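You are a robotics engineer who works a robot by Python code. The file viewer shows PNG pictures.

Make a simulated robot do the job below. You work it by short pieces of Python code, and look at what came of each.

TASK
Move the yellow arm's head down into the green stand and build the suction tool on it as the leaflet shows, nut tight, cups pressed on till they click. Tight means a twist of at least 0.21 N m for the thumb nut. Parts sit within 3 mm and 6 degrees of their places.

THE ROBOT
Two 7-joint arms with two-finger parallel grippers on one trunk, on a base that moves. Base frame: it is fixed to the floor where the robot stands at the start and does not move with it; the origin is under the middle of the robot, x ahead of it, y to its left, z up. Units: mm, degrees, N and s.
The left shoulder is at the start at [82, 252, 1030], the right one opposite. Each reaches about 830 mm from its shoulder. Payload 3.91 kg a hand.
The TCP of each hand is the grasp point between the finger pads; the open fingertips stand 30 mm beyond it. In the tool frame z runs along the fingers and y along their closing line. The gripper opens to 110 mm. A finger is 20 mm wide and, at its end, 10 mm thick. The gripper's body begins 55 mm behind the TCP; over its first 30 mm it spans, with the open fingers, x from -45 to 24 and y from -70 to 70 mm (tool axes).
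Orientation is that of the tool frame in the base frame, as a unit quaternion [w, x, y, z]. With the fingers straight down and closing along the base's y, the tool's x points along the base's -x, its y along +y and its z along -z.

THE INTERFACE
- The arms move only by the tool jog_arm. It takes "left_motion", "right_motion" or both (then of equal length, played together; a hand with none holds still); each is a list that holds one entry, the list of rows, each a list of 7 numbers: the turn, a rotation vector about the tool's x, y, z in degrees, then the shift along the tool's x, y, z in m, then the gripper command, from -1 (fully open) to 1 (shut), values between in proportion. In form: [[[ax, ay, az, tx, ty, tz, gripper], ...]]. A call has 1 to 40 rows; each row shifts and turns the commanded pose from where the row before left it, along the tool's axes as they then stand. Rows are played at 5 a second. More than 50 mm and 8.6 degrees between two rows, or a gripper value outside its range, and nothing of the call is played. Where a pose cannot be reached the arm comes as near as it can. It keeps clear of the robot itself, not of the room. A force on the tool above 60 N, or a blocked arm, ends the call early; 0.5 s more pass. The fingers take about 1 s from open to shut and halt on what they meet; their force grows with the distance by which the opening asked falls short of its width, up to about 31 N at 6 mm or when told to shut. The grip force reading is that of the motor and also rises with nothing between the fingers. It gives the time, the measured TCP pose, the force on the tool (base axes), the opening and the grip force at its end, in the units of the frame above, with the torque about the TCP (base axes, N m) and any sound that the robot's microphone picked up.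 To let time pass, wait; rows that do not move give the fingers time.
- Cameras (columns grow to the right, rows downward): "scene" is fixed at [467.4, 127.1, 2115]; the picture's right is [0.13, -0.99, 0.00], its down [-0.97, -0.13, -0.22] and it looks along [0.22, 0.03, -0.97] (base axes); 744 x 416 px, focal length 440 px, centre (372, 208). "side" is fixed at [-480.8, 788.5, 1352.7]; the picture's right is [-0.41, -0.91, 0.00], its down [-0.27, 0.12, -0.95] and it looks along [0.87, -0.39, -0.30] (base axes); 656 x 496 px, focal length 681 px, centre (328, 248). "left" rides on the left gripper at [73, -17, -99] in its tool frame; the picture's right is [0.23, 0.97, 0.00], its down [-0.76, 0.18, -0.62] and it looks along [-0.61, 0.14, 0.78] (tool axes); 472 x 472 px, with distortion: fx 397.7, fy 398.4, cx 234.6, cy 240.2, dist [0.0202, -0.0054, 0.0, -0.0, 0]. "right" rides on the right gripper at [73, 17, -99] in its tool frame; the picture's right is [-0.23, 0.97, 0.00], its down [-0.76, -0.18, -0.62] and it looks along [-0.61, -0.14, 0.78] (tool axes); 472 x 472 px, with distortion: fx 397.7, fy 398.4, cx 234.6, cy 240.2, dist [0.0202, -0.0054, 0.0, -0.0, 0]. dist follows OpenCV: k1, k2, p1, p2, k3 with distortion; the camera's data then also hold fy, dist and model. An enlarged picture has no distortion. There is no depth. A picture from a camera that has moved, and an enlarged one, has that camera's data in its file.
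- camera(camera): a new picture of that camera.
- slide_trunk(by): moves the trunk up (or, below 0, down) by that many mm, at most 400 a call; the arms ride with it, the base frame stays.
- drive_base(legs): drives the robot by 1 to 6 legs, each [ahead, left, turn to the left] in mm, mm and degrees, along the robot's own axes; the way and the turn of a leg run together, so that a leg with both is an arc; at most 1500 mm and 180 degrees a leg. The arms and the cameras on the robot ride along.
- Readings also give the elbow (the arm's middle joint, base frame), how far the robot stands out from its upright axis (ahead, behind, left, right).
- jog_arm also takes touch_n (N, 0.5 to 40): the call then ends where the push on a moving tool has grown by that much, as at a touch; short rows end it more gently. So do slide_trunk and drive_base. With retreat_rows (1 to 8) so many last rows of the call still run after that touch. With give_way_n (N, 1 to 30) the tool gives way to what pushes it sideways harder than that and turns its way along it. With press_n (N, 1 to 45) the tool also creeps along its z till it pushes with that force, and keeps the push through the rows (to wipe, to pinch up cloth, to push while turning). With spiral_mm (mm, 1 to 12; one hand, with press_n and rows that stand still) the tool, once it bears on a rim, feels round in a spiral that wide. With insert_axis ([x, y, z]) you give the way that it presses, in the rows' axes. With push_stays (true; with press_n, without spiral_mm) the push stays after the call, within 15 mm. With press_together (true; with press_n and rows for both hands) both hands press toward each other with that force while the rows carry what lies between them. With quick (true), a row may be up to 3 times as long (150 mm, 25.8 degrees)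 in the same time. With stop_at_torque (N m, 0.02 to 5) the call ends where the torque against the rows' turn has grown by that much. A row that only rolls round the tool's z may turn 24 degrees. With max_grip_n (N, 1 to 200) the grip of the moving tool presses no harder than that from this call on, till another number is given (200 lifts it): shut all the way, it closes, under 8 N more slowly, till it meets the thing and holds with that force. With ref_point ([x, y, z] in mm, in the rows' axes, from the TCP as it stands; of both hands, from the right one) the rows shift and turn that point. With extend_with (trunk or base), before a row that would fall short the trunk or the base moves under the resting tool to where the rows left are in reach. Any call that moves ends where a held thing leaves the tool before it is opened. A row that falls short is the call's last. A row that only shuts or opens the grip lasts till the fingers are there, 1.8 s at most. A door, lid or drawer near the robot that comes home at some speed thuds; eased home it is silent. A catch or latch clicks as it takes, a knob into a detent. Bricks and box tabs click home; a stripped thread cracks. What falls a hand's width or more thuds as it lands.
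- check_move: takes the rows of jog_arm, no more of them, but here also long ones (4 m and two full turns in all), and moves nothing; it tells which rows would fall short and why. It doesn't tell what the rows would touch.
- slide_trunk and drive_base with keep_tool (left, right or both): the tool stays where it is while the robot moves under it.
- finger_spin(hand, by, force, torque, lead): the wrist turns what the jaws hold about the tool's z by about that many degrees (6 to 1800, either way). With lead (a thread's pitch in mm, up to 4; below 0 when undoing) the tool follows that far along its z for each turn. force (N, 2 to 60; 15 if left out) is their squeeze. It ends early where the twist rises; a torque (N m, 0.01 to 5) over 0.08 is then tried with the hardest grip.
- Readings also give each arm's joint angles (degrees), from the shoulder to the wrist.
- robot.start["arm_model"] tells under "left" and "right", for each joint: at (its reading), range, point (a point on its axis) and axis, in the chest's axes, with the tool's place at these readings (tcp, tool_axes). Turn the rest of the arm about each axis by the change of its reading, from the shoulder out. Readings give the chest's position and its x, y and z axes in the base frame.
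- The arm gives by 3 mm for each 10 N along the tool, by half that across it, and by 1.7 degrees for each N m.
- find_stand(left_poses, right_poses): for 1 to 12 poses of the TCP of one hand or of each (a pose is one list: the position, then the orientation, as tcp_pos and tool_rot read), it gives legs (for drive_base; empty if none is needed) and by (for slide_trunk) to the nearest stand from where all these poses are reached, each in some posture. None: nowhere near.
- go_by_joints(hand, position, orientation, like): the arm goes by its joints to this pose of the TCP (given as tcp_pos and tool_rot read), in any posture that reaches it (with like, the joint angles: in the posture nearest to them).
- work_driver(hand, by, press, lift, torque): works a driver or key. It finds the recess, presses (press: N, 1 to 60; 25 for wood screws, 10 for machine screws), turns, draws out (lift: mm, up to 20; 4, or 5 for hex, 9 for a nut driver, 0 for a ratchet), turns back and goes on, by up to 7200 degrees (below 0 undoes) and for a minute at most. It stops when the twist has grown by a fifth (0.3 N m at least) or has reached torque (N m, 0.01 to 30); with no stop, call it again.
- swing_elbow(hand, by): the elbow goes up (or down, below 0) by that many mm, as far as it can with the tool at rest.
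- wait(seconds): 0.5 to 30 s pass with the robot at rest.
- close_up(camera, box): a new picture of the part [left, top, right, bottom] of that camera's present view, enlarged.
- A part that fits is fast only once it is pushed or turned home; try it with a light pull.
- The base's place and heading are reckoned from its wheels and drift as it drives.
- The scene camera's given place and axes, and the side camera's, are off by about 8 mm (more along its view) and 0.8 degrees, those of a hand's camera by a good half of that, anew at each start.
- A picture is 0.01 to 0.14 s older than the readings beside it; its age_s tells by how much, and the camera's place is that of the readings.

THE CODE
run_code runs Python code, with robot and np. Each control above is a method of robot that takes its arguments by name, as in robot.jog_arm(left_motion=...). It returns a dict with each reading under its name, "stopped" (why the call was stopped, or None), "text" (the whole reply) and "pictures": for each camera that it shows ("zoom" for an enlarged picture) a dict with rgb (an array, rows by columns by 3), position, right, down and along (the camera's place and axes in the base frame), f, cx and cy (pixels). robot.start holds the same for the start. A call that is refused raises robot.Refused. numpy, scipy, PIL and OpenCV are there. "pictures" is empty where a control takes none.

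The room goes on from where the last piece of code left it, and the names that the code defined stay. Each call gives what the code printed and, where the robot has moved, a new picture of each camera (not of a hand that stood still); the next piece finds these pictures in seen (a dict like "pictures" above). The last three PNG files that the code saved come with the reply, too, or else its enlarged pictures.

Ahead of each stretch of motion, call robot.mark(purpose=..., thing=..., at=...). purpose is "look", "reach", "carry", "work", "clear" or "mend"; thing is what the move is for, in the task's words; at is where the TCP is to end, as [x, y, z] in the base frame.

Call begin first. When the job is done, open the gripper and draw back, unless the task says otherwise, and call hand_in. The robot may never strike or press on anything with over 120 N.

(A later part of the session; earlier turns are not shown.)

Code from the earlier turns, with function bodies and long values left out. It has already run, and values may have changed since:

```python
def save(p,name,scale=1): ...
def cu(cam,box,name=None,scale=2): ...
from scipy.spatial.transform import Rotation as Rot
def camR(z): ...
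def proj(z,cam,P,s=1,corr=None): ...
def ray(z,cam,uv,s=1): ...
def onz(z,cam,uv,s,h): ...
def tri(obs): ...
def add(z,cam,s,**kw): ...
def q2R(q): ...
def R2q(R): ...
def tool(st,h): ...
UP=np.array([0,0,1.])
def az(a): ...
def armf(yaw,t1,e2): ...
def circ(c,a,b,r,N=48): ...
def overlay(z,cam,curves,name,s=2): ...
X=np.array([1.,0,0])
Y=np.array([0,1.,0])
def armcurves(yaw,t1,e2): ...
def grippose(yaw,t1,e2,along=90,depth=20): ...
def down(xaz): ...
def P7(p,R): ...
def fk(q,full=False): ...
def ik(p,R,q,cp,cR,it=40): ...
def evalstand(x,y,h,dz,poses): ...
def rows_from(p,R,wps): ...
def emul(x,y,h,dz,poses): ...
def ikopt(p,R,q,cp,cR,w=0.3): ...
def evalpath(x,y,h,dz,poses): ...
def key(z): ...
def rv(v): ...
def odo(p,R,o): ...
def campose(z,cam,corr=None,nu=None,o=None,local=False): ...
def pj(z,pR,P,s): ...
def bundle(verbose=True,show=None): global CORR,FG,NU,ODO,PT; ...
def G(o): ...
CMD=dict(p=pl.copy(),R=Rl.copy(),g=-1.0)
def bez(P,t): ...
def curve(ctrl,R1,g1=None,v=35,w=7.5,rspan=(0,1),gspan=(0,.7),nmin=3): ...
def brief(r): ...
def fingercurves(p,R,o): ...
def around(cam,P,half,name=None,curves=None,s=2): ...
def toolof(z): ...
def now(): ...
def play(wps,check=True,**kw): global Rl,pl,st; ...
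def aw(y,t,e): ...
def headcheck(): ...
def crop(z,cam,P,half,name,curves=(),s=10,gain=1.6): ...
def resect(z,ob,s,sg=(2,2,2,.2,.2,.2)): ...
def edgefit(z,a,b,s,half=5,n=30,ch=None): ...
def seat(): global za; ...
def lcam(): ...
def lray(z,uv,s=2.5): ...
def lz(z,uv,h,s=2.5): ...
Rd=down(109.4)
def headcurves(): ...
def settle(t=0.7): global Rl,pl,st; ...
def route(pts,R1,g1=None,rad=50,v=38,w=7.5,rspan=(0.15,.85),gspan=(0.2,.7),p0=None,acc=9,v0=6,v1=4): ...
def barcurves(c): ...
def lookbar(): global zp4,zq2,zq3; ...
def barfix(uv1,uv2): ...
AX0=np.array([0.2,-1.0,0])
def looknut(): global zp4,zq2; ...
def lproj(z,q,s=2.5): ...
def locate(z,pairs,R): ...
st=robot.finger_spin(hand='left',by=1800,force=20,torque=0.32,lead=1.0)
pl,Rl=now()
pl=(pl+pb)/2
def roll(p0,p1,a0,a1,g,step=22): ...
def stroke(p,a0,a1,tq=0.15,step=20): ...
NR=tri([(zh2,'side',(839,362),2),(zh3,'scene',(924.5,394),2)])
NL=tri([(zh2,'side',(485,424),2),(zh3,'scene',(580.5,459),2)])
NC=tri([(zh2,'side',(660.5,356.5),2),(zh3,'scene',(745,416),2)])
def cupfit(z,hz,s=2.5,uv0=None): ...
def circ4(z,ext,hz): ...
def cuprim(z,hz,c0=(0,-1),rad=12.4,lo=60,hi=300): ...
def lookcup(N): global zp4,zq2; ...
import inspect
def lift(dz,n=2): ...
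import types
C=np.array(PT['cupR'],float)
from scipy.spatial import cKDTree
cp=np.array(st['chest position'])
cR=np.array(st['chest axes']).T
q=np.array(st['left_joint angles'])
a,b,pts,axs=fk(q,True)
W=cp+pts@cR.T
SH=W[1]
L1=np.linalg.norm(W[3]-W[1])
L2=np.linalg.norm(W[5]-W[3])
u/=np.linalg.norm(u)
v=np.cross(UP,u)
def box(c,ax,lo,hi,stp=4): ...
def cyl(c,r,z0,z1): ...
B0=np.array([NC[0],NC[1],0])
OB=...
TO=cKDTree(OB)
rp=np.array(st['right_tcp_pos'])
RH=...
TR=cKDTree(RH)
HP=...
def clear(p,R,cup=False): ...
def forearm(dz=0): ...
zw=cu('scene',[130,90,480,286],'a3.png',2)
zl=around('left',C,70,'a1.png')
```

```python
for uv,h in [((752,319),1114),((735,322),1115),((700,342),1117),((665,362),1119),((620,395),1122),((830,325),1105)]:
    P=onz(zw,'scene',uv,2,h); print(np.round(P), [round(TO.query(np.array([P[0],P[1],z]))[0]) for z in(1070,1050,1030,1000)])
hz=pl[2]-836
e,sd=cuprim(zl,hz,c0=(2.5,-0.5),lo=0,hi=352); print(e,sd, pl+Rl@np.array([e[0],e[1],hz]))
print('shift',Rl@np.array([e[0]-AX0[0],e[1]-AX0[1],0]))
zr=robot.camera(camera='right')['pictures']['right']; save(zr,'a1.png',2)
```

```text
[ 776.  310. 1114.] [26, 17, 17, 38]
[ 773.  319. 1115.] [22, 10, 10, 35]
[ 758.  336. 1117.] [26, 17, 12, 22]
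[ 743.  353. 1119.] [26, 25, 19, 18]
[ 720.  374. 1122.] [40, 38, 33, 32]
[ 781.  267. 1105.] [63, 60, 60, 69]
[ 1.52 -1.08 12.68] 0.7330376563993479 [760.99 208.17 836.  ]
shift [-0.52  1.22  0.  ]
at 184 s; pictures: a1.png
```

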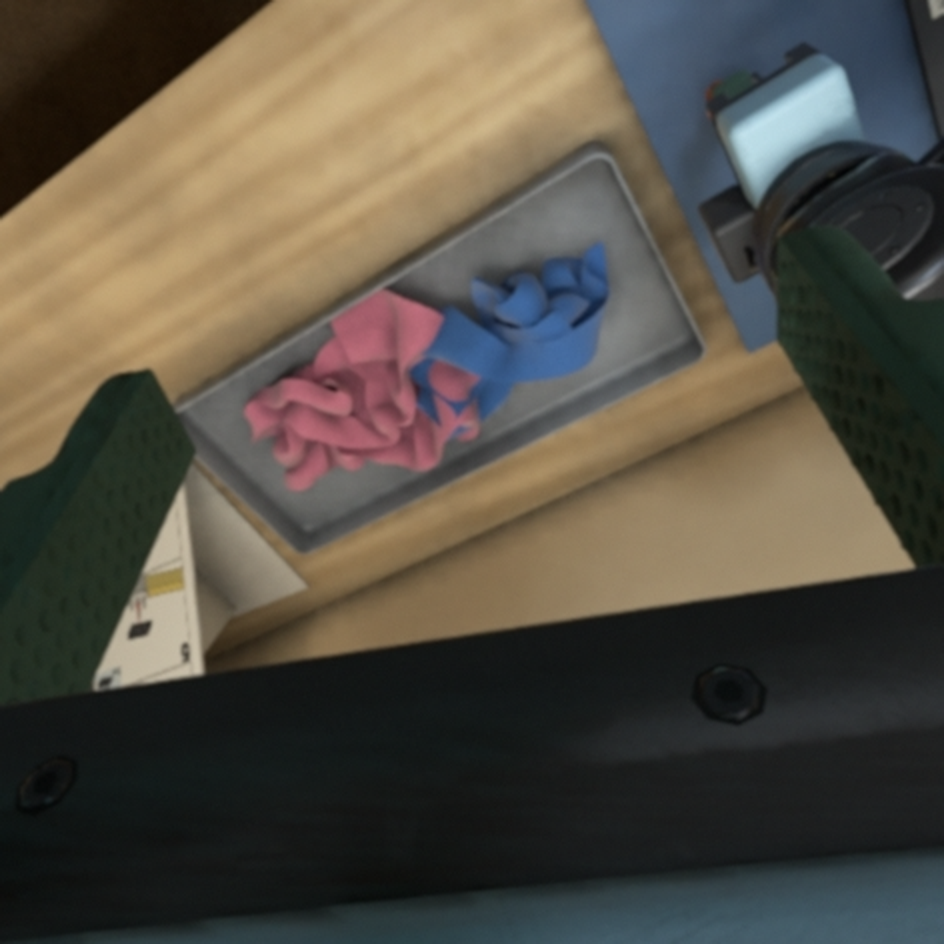

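```python
robot.mark(purpose='reach',thing='second suction cup (elbow up, to keep the forearm off the bar)',at=[float(C[0]),float(C[1]),854.0])
st=robot.swing_elbow(hand='left',by=90); print(st['text'])
pa,Ra=now(); pb,Rb=tool(st,'left'); pl=(pa+pb)/2; Rl=Rot.from_matrix([Ra,Rb]).mean().as_matrix(); print(pa,pb,np.degrees(Rot.from_matrix(Rl@Rd.T).as_rotvec()))
print(forearm(),forearm(-30),forearm(-55))
zw=cu('scene',[130,90,480,286],'a3.png',2); zl=around('left',C,70,'a1.png')
hz=pl[2]-836; e,sd=cuprim(zl,hz,c0=(1.5,-1)); print(e,sd, pl+Rl@np.array([e[0],e[1],hz])); sh=Rl@np.array([e[0]-AX0[0],e[1]-AX0[1],0]); print('shift',sh)
```

```text
clock: 185.7
left_tcp_pos: [762.1, 207.6, 915.0]
left_tool_rot: [0.0, 0.575, 0.818, 0.0]
left_contact_force: [0.1, 0.6, 0.1]
left_ft_torque: [0.0, 0.04, 0.03]
left_opening: 40.0
left_grip_force: 0.0
left_joint angles: [141.8, 34.6, -128.0, 100.9, 106.8, -64.2, -14.5]
left_elbow: [578.2, 423.1, 1232.5]
right_tcp_pos: [671.7, 66.8, 1264.5]
right_tool_rot: [0.0, -0.001, 1.0, -0.001]
right_contact_force: [-0.2, -0.1, 0.5]
right_ft_torque: [0.0, 0.0, -0.01]
right_opening: 109.9
right_grip_force: 0.0
right_joint angles: [149.9, -5.3, -73.2, 61.1, -65.8, 115.6, -103.2]
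right_elbow: [583.4, -193.9, 1312.6]
trunk travel left (down, up): [-392.0, 122.0]
robot x, y, heading: [245.8, -0.4, 0.1]
stands out: [578.0, 294.0, 501.0, 312.0]
chest position: [292.8, -0.5, 1137.9]
chest axes: [[0.8868, 0.001, -0.4622], [-0.0012, 1.0, -0.0001], [0.4622, 0.0007, 0.8868]]
[762.07 206.45 914.52] [762.1 207.6 915. ] [-0.04 -0.02  0.51]
(array([ 579.62,  421.35, 1229.82]), [71, 73, 57, 68, 90, 126, 163]) (array([ 579.62,  421.35, 1229.82]), [62, 57, 37, 50, 70, 107, 144]) (array([ 579.62,  421.35, 1229.82]), [60, 49, 25, 39, 57, 94, 130])
[ 1.51 -0.61 12.62] 0.04192412582564923 [761.03 208.18 836.  ]
shift [-0.08  1.37 -0.  ]
at 186 s; pictures: scene, side, a3.png, a1.png
```

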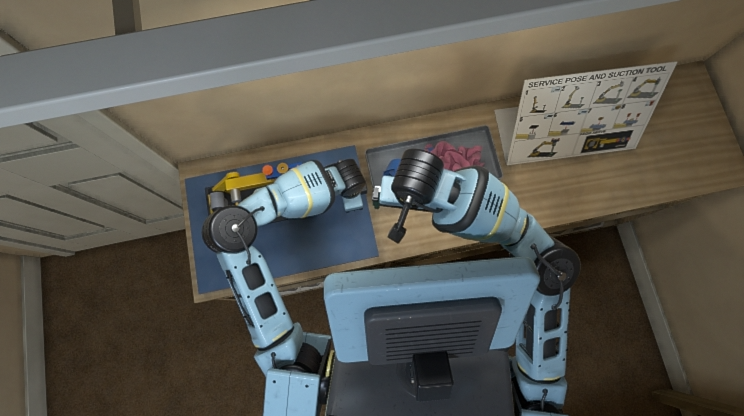

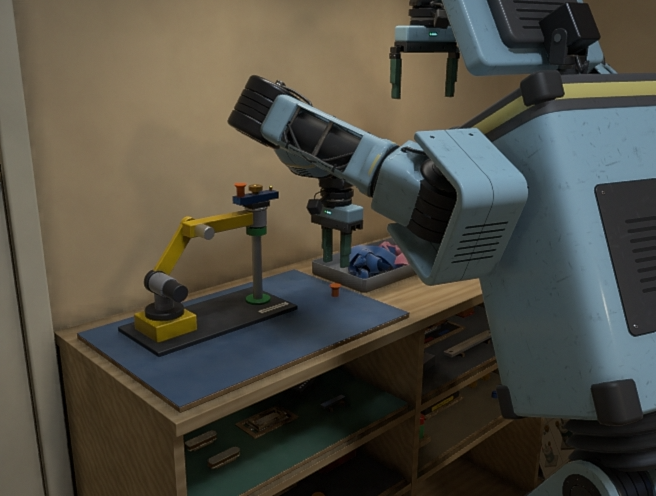

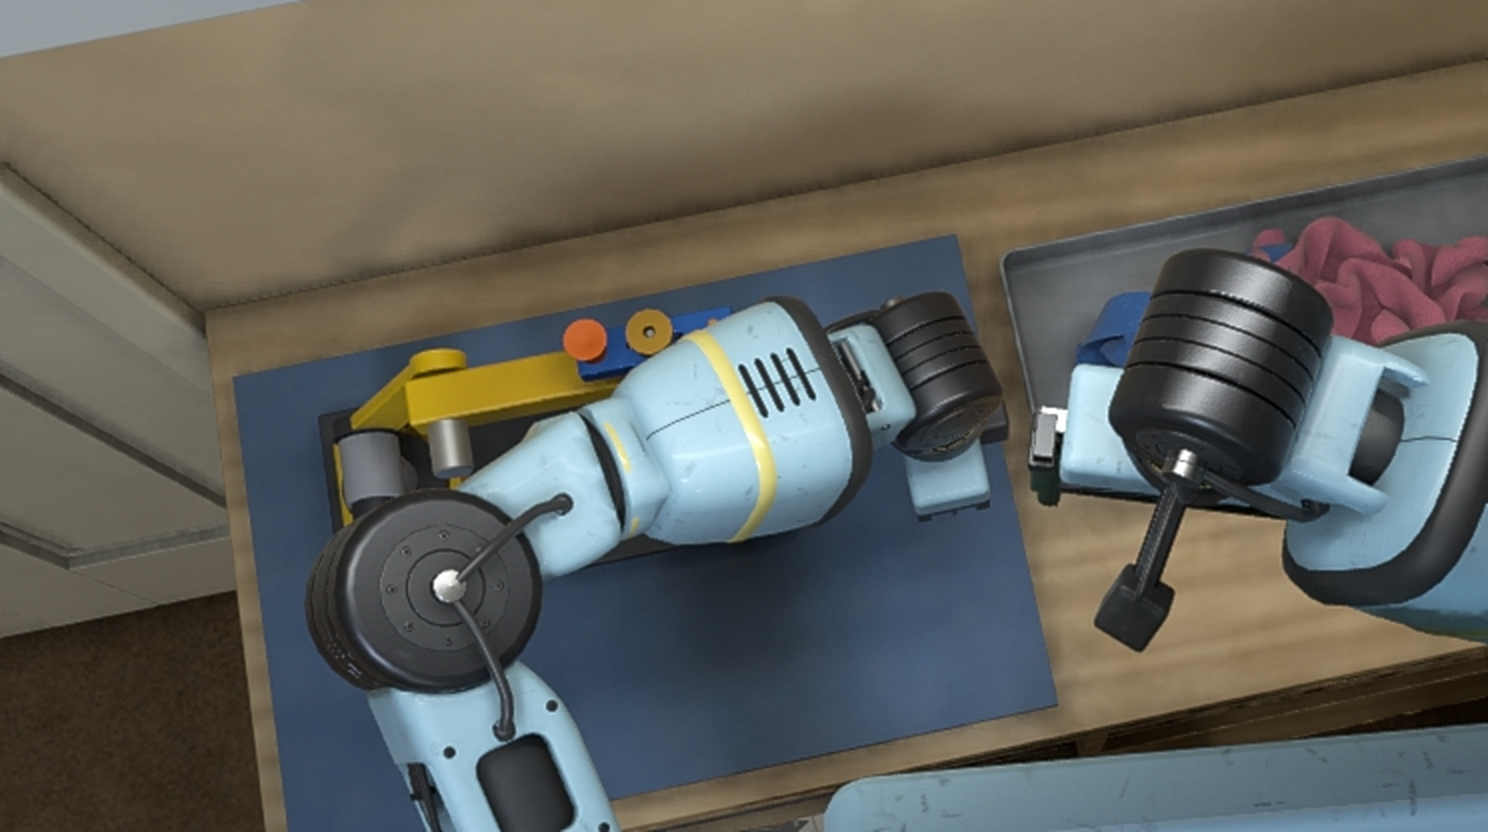

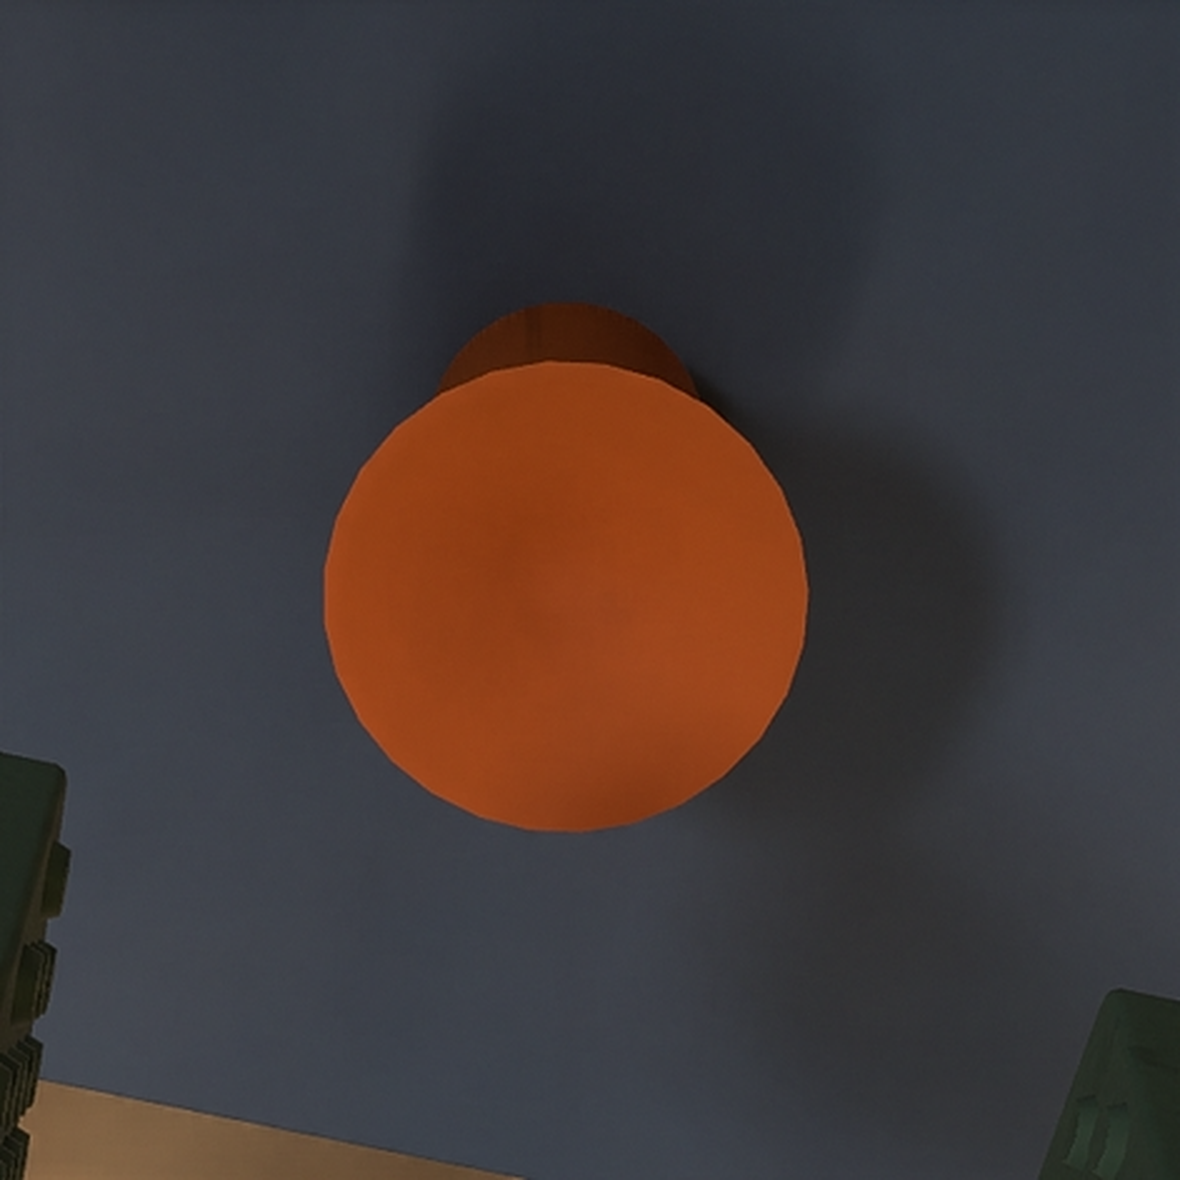

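```python
zt=around('side',NC-25*UP,42); crop(zt,'side',NC-35*UP,220,'a0.png',s=3,gain=2)
robot.mark(purpose='reach',thing='second suction cup',at=[float(C[0]),float(C[1]),854.0])
p=CMD['p'].copy()
play(route([p+[-0.1,1.0,-60.6]],Rd,G(36),v=11,v0=4,v1=3))
print(st['left_elbow'],forearm())
zl=cu('left',[160,120,300,260],'a1.png',2.5); zs=cu('side',[200,150,380,286],'a2.png',2)
hz=pl[2]-836; e,sd=cuprim(zl,hz,c0=(0.3,-1)); print(hz,e,sd); sh=Rl@np.array([e[0]-AX0[0],e[1]-AX0[1],0]); print('shift',sh)
```

```text
t 187.4 stopped None p [763.8, 208.9, 853.8] F [0.4, 0.8, 0.2] T [-0.01, 0.02, -0.01] open 36.9 gf 0.0 q [132.1, 35.3, -125.2, 98.9, 98.8, -62.4, -12.4]
  | left joints allow a turn about the tool's z of: [160.0, -190.0]
  pose [763.44 210.09 854.21] cam err [1.35 0.5  0.22] [ 0.09 -0.02  0.67] read err [ 2.07 -1.88 -0.6 ] [ 0.09 -0.07  0.39]
  tool F [ 0.62  0.65 -0.2 ] T [ 0.02 -0.    0.01]
[590.7, 424.1, 1181.7] (array([ 591.21,  424.05, 1183.  ]), [57, 45, 20, 33, 51, 88, 125])
18.207802065965552 [-0.06 -2.17 12.48] 0.03396495930799434
shift [-1.01 -0.64 -0.  ]
at 187 s; pictures: scene, left, side, a0.png, a1.png, a2.png
```

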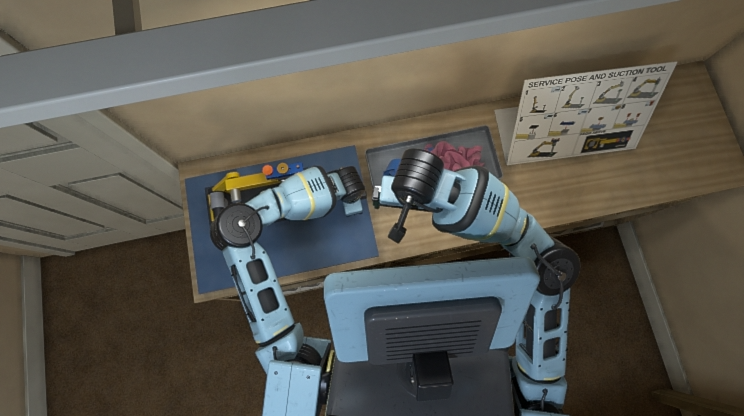

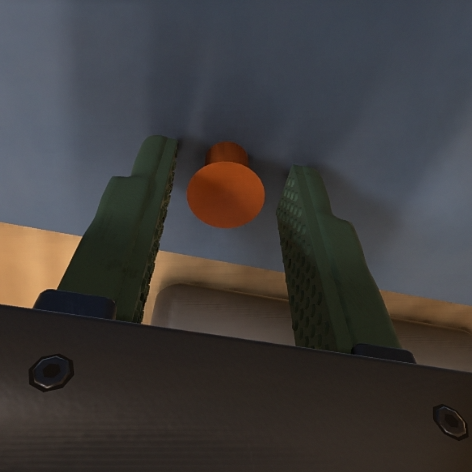

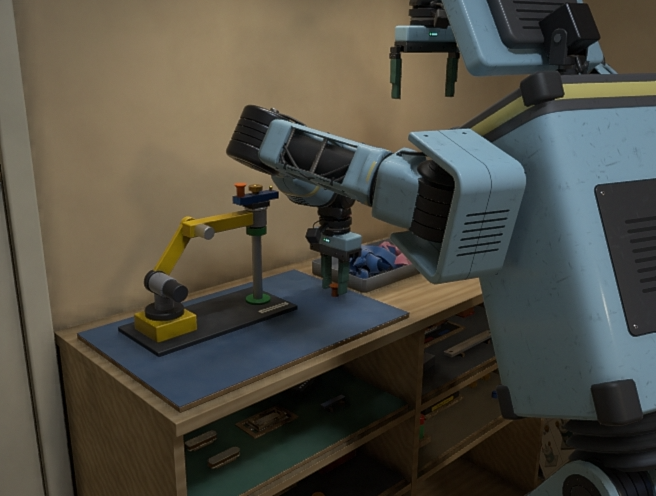

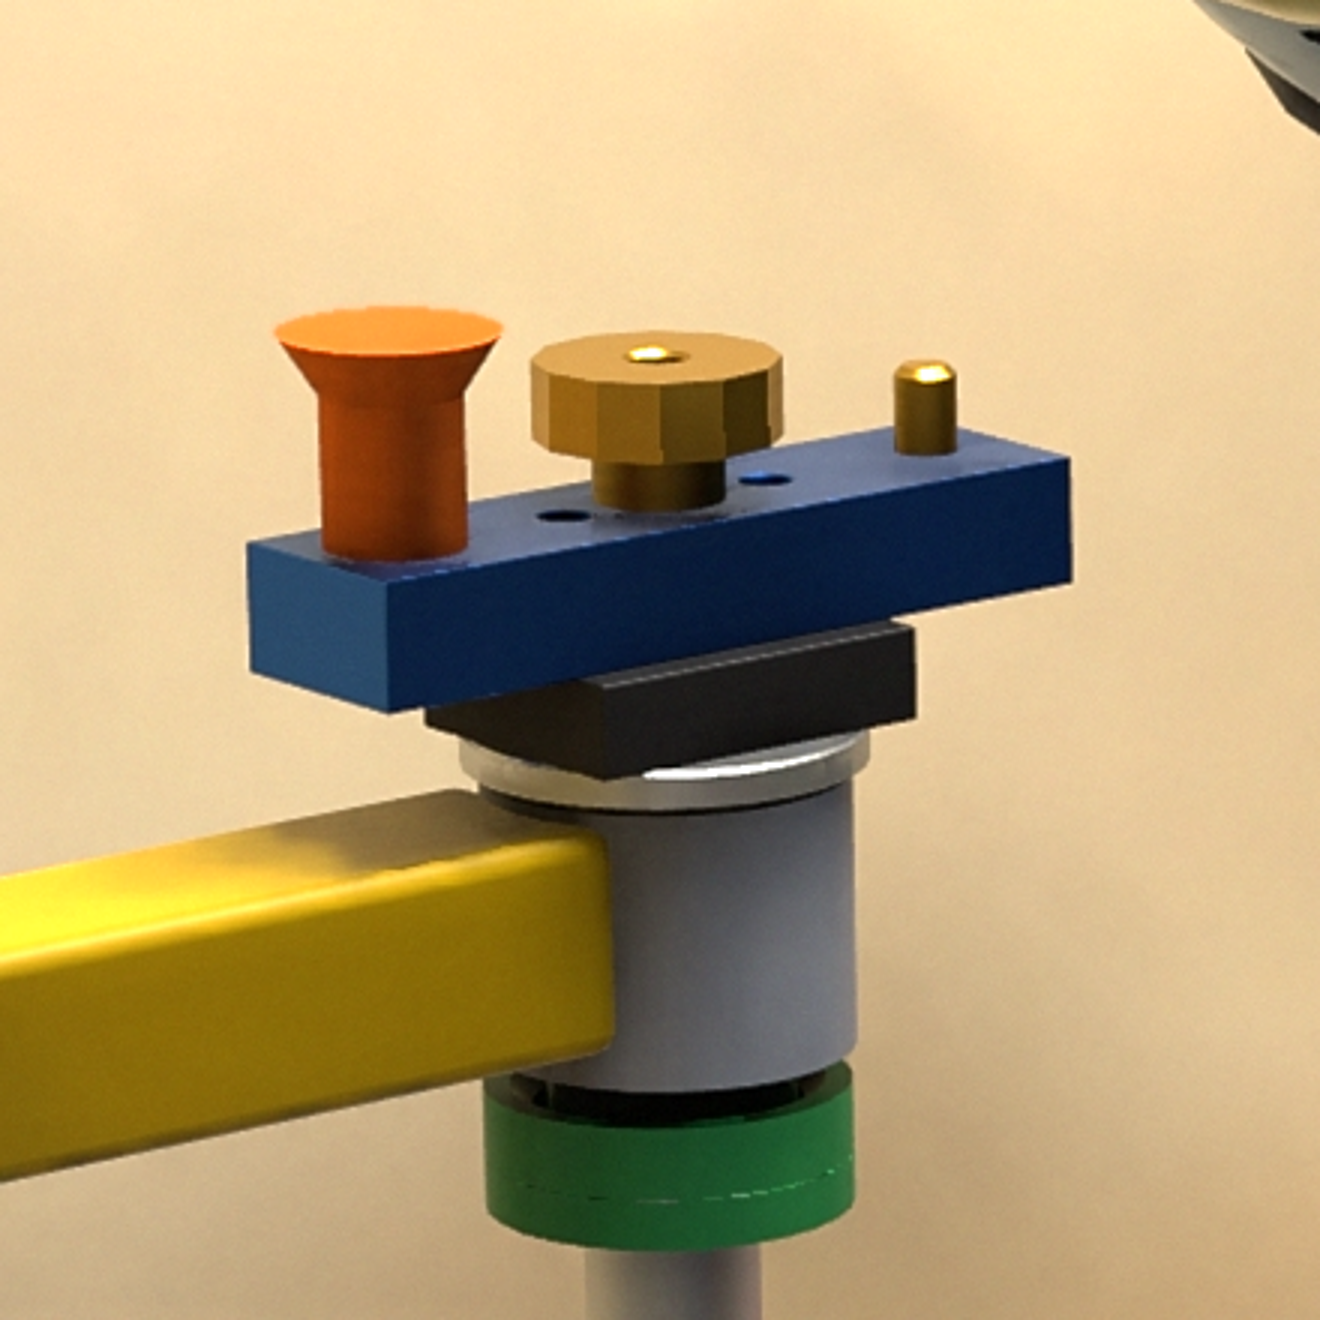

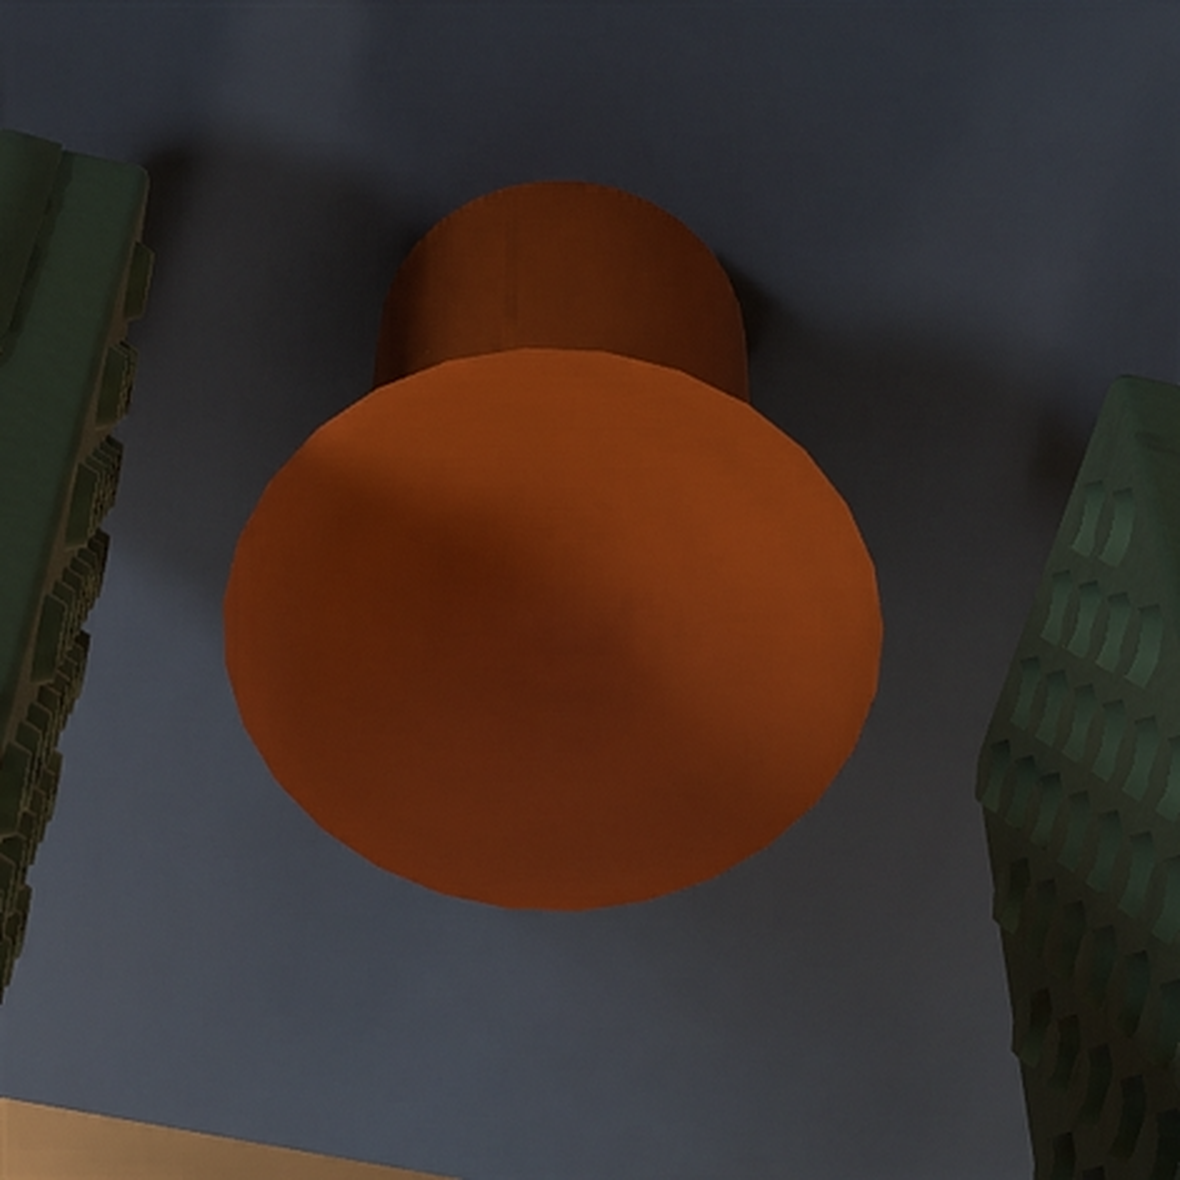

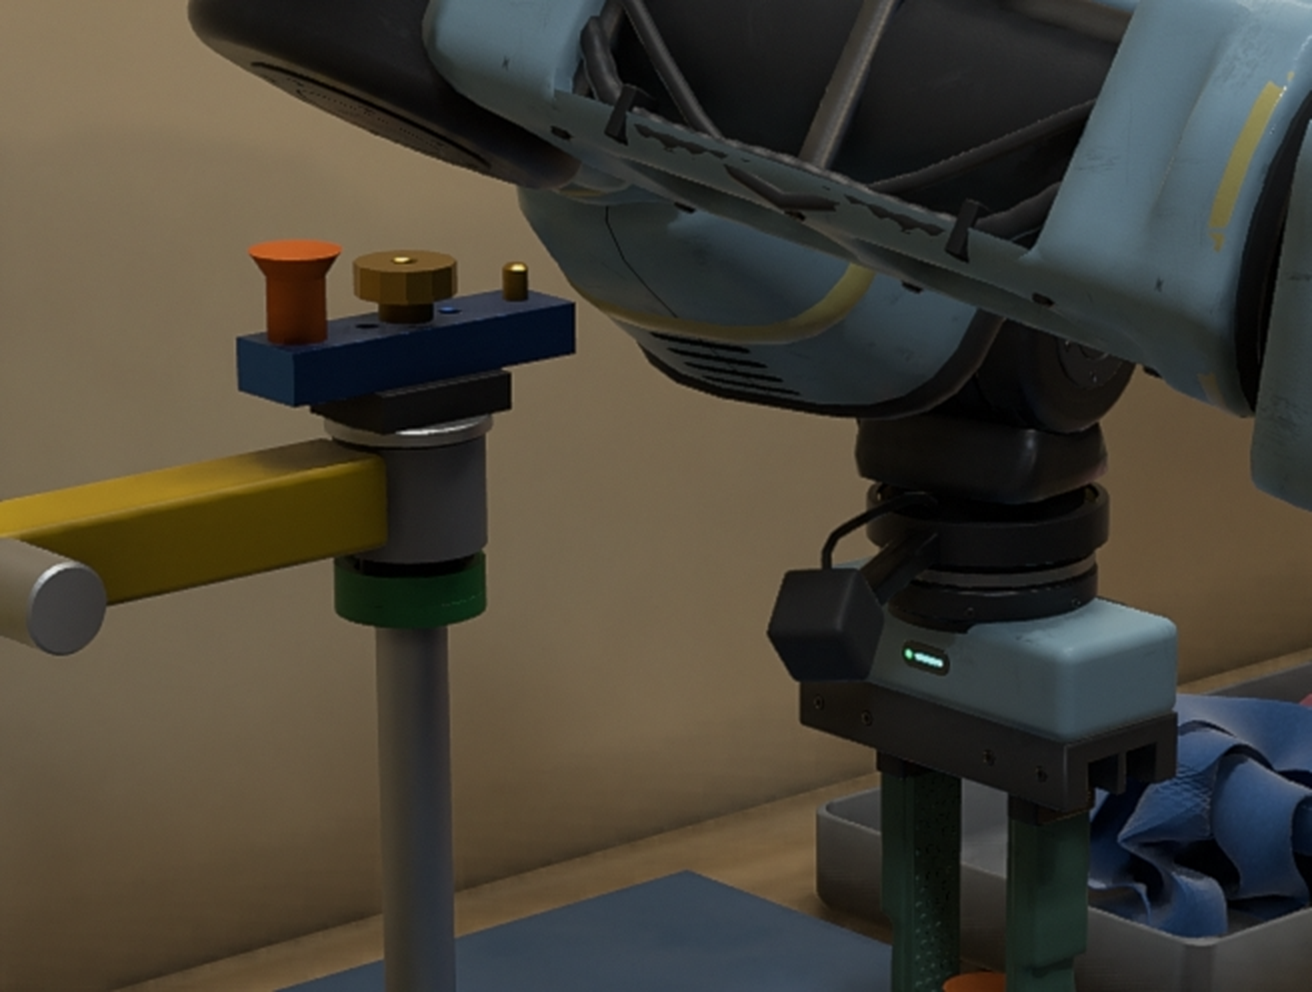

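```python
p=CMD['p'].copy()
play([(p+sh*.6,Rd,G(33)),(p+sh,Rd,G(29.5))],check=False)
zl=cu('left',[160,120,300,260]); hz=pl[2]-836; e,sd=cuprim(zl,hz,c0=(0.,-1)); print(hz,e,sd); sh=Rl@np.array([0,e[1]-AX0[1],0]); print('shift',sh)
if np.linalg.norm(sh)<1.5:
    p=CMD['p']+(sh*.8 if np.linalg.norm(sh)>.4 else 0)
    play([(p,Rd,G(26.3)),(p,Rd,G(23)),(p,Rd,G(19.5)),(p,Rd,1.0)],check=False)
zl=cu('left',[160,120,300,260],'a1.png',2.5); hz=pl[2]-836; e,sd=cuprim(zl,hz,c0=(0.,-1)); print(hz,e,sd)
zs=around('side',C,42); crop(zs,'side',C,140,'a2.png',s=4,gain=2)
```

```text
t 188.2 stopped None p [761.9, 209.0, 854.5] F [0.0, -0.1, -0.1] T [-0.01, -0.03, -0.01] open 29.0 gf 0.1 q [132.1, 35.3, -125.2, 99.0, 98.7, -62.4, -12.3]
  | left joints allow a turn about the tool's z of: [160.0, -190.0]
  pose [761.95 209.24 854.95] cam err [ 1.28 -0.66  1.01] [0.07 0.01 0.55] read err [ 1.18 -1.14  0.1 ] [ 0.09 -0.07  0.39]
  tool F [-0.09 -0.03  0.1 ] T [-0.02 -0.02  0.01]
18.954218902036928 [-0.51 -1.49 12.53] 0.033267677556421446
shift [-0.46 -0.17 -0.  ]
t 189.6 stopped None p [761.1, 207.7, 854.3] F [-1.0, 0.3, 2.5] T [0.03, -0.04, 0.03] open 23.3 gf 30.6 q [132.1, 35.2, -125.1, 99.0, 98.6, -62.4, -12.1]
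  | left_mean force: [-0.36, 0.02, 2.5]
  | left joints allow a turn about the tool's z of: [160.0, -190.0]
  pose [762.02 207.92 854.28] cam err [ 2.59 -1.86 -0.13] [ 0.09 -0.1   0.6 ] read err [ 0.74 -2.31 -0.1 ] [ 0.09 -0.07  0.39]
  tool F [ 0.62 -0.83 -2.5 ] T [-0.05  0.01 -0.03]
18.284830133138712 [ 0.75 -1.   12.23] 0.3511674511165249
at 190 s; pictures: scene, left, side, a1.png, a2.png
```

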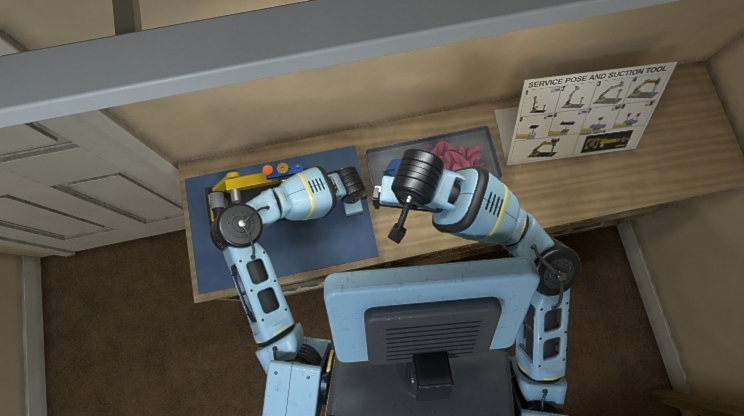

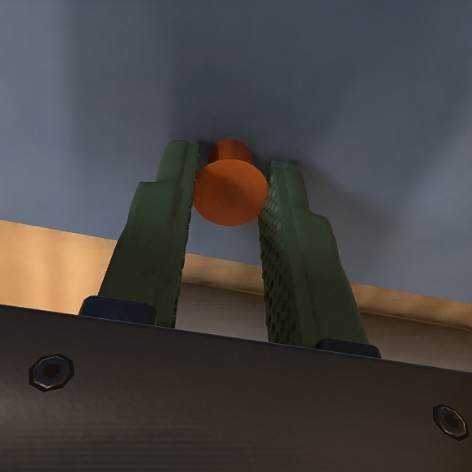

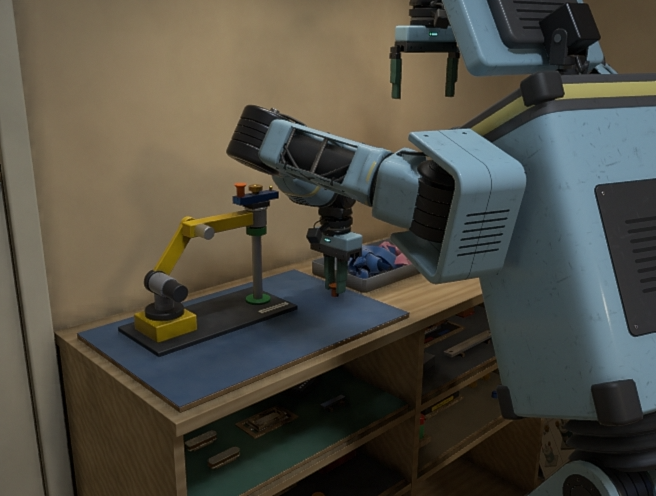

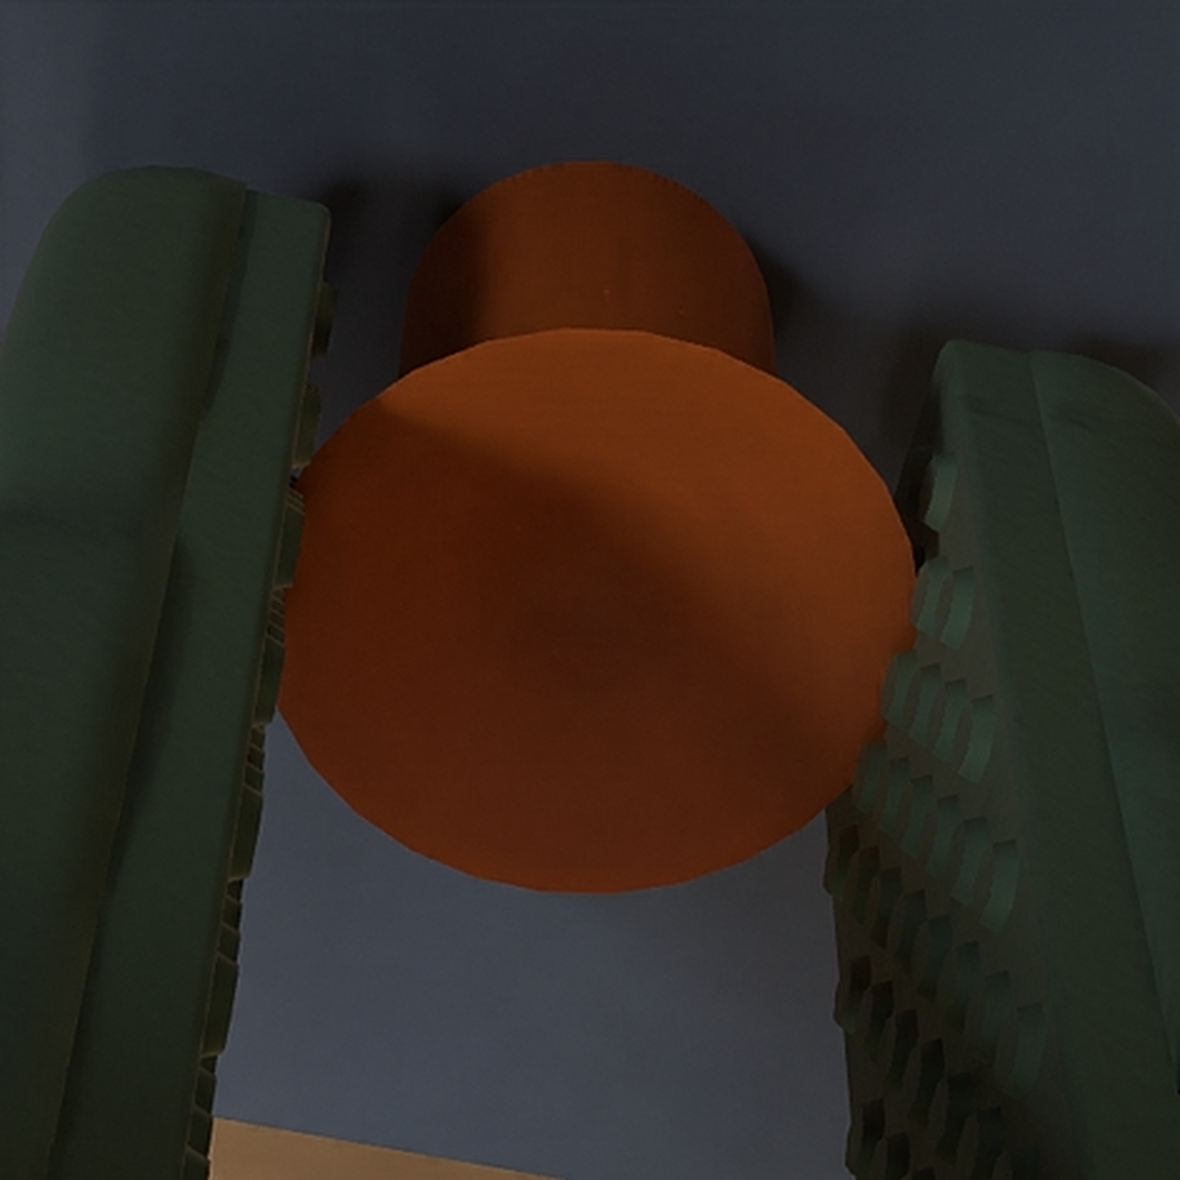

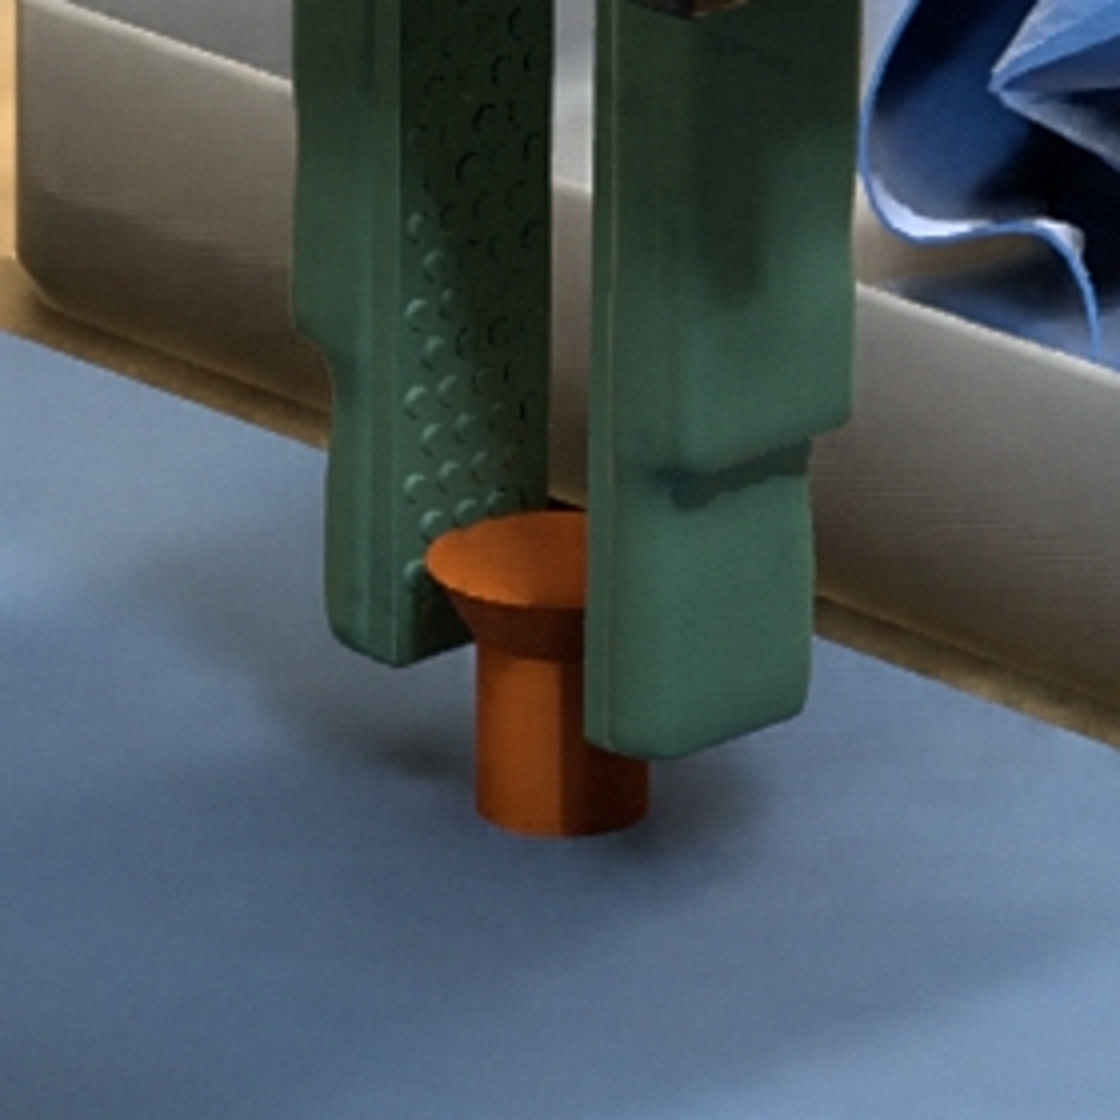

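```python
T=np.array([787.9,343.6,1108.0])
p=CMD['p'].copy()
wps=route([(p[0],p[1],980),(768,250,1118),(T[0],T[1],1127),T],Rd,1.0,rad=[40,70,22],v1=3)
cl=np.array([clear(p_,R_,True) for p_,R_,g_ in wps]); print(np.round(np.c_[[w[0] for w in wps],cl]))
assert cl[:,0].min()>4 and cl[:,3:].min()>40
robot.mark(purpose='carry',thing='second suction cup onto the outer nipple',at=[788.5,342.7,1092.0])
play(wps)
print(st['left_elbow'])
lookcup(NR)
```

```text
[[ 760.  210.  864.   98.   66.   13.  262.  146.]
 [ 760.  210.  881.   89.   64.   16.  245.  131.]
 [ 760.  210.  907.   80.   55.   20.  220.  110.]
 [ 760.  210.  939.   78.   53.   26.  187.   85.]
 [ 761.  213.  975.   75.   58.   36.  152.   64.]
 [ 762.  219. 1010.   71.   73.   45.  119.   54.]
 [ 764.  228. 1044.   78.   94.   58.   88.   56.]
 [ 766.  240. 1077.   68.  114.   71.   66.   58.]
 [ 770.  259. 1104.   57.  132.   83.   65.   66.]
 [ 775.  282. 1119.   45.  138.   91.   84.   87.]
 [ 780.  306. 1123.   33.  136.   93.  109.  112.]
 [ 784.  326. 1125.   24.  135.   95.  128.  132.]
 [ 787.  340. 1123.   22.  132.   95.  142.  146.]
 [ 788.  344. 1114.   12.  123.   89.  146.  150.]
 [ 788.  344. 1108.    7.  117.   86.  147.  150.]]
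t 193.1 stopped None p [787.5, 344.0, 1107.6] F [-0.5, 0.4, 0.0] T [0.01, -0.01, -0.02] open 23.3 gf 30.7 q [152.1, 48.5, -113.0, 84.6, 111.6, -96.0, -37.5]
  | left joints allow a turn about the tool's z of: [130.0, -210.0]
  pose [ 787.29  344.49 1107.81] cam err [-0.83  1.38  0.02] [ 0.08 -0.01  0.67] read err [-0.4  0.4 -0.4] [ 0.09 -0.07  0.39]
  tool F [ 0.55 -0.33  0.  ] T [-0.01  0.01  0.02]
[516.7, 483.0, 1255.8]
(227, 147)
at 193 s; pictures: scene, left, side, a1.png, a2.png
```

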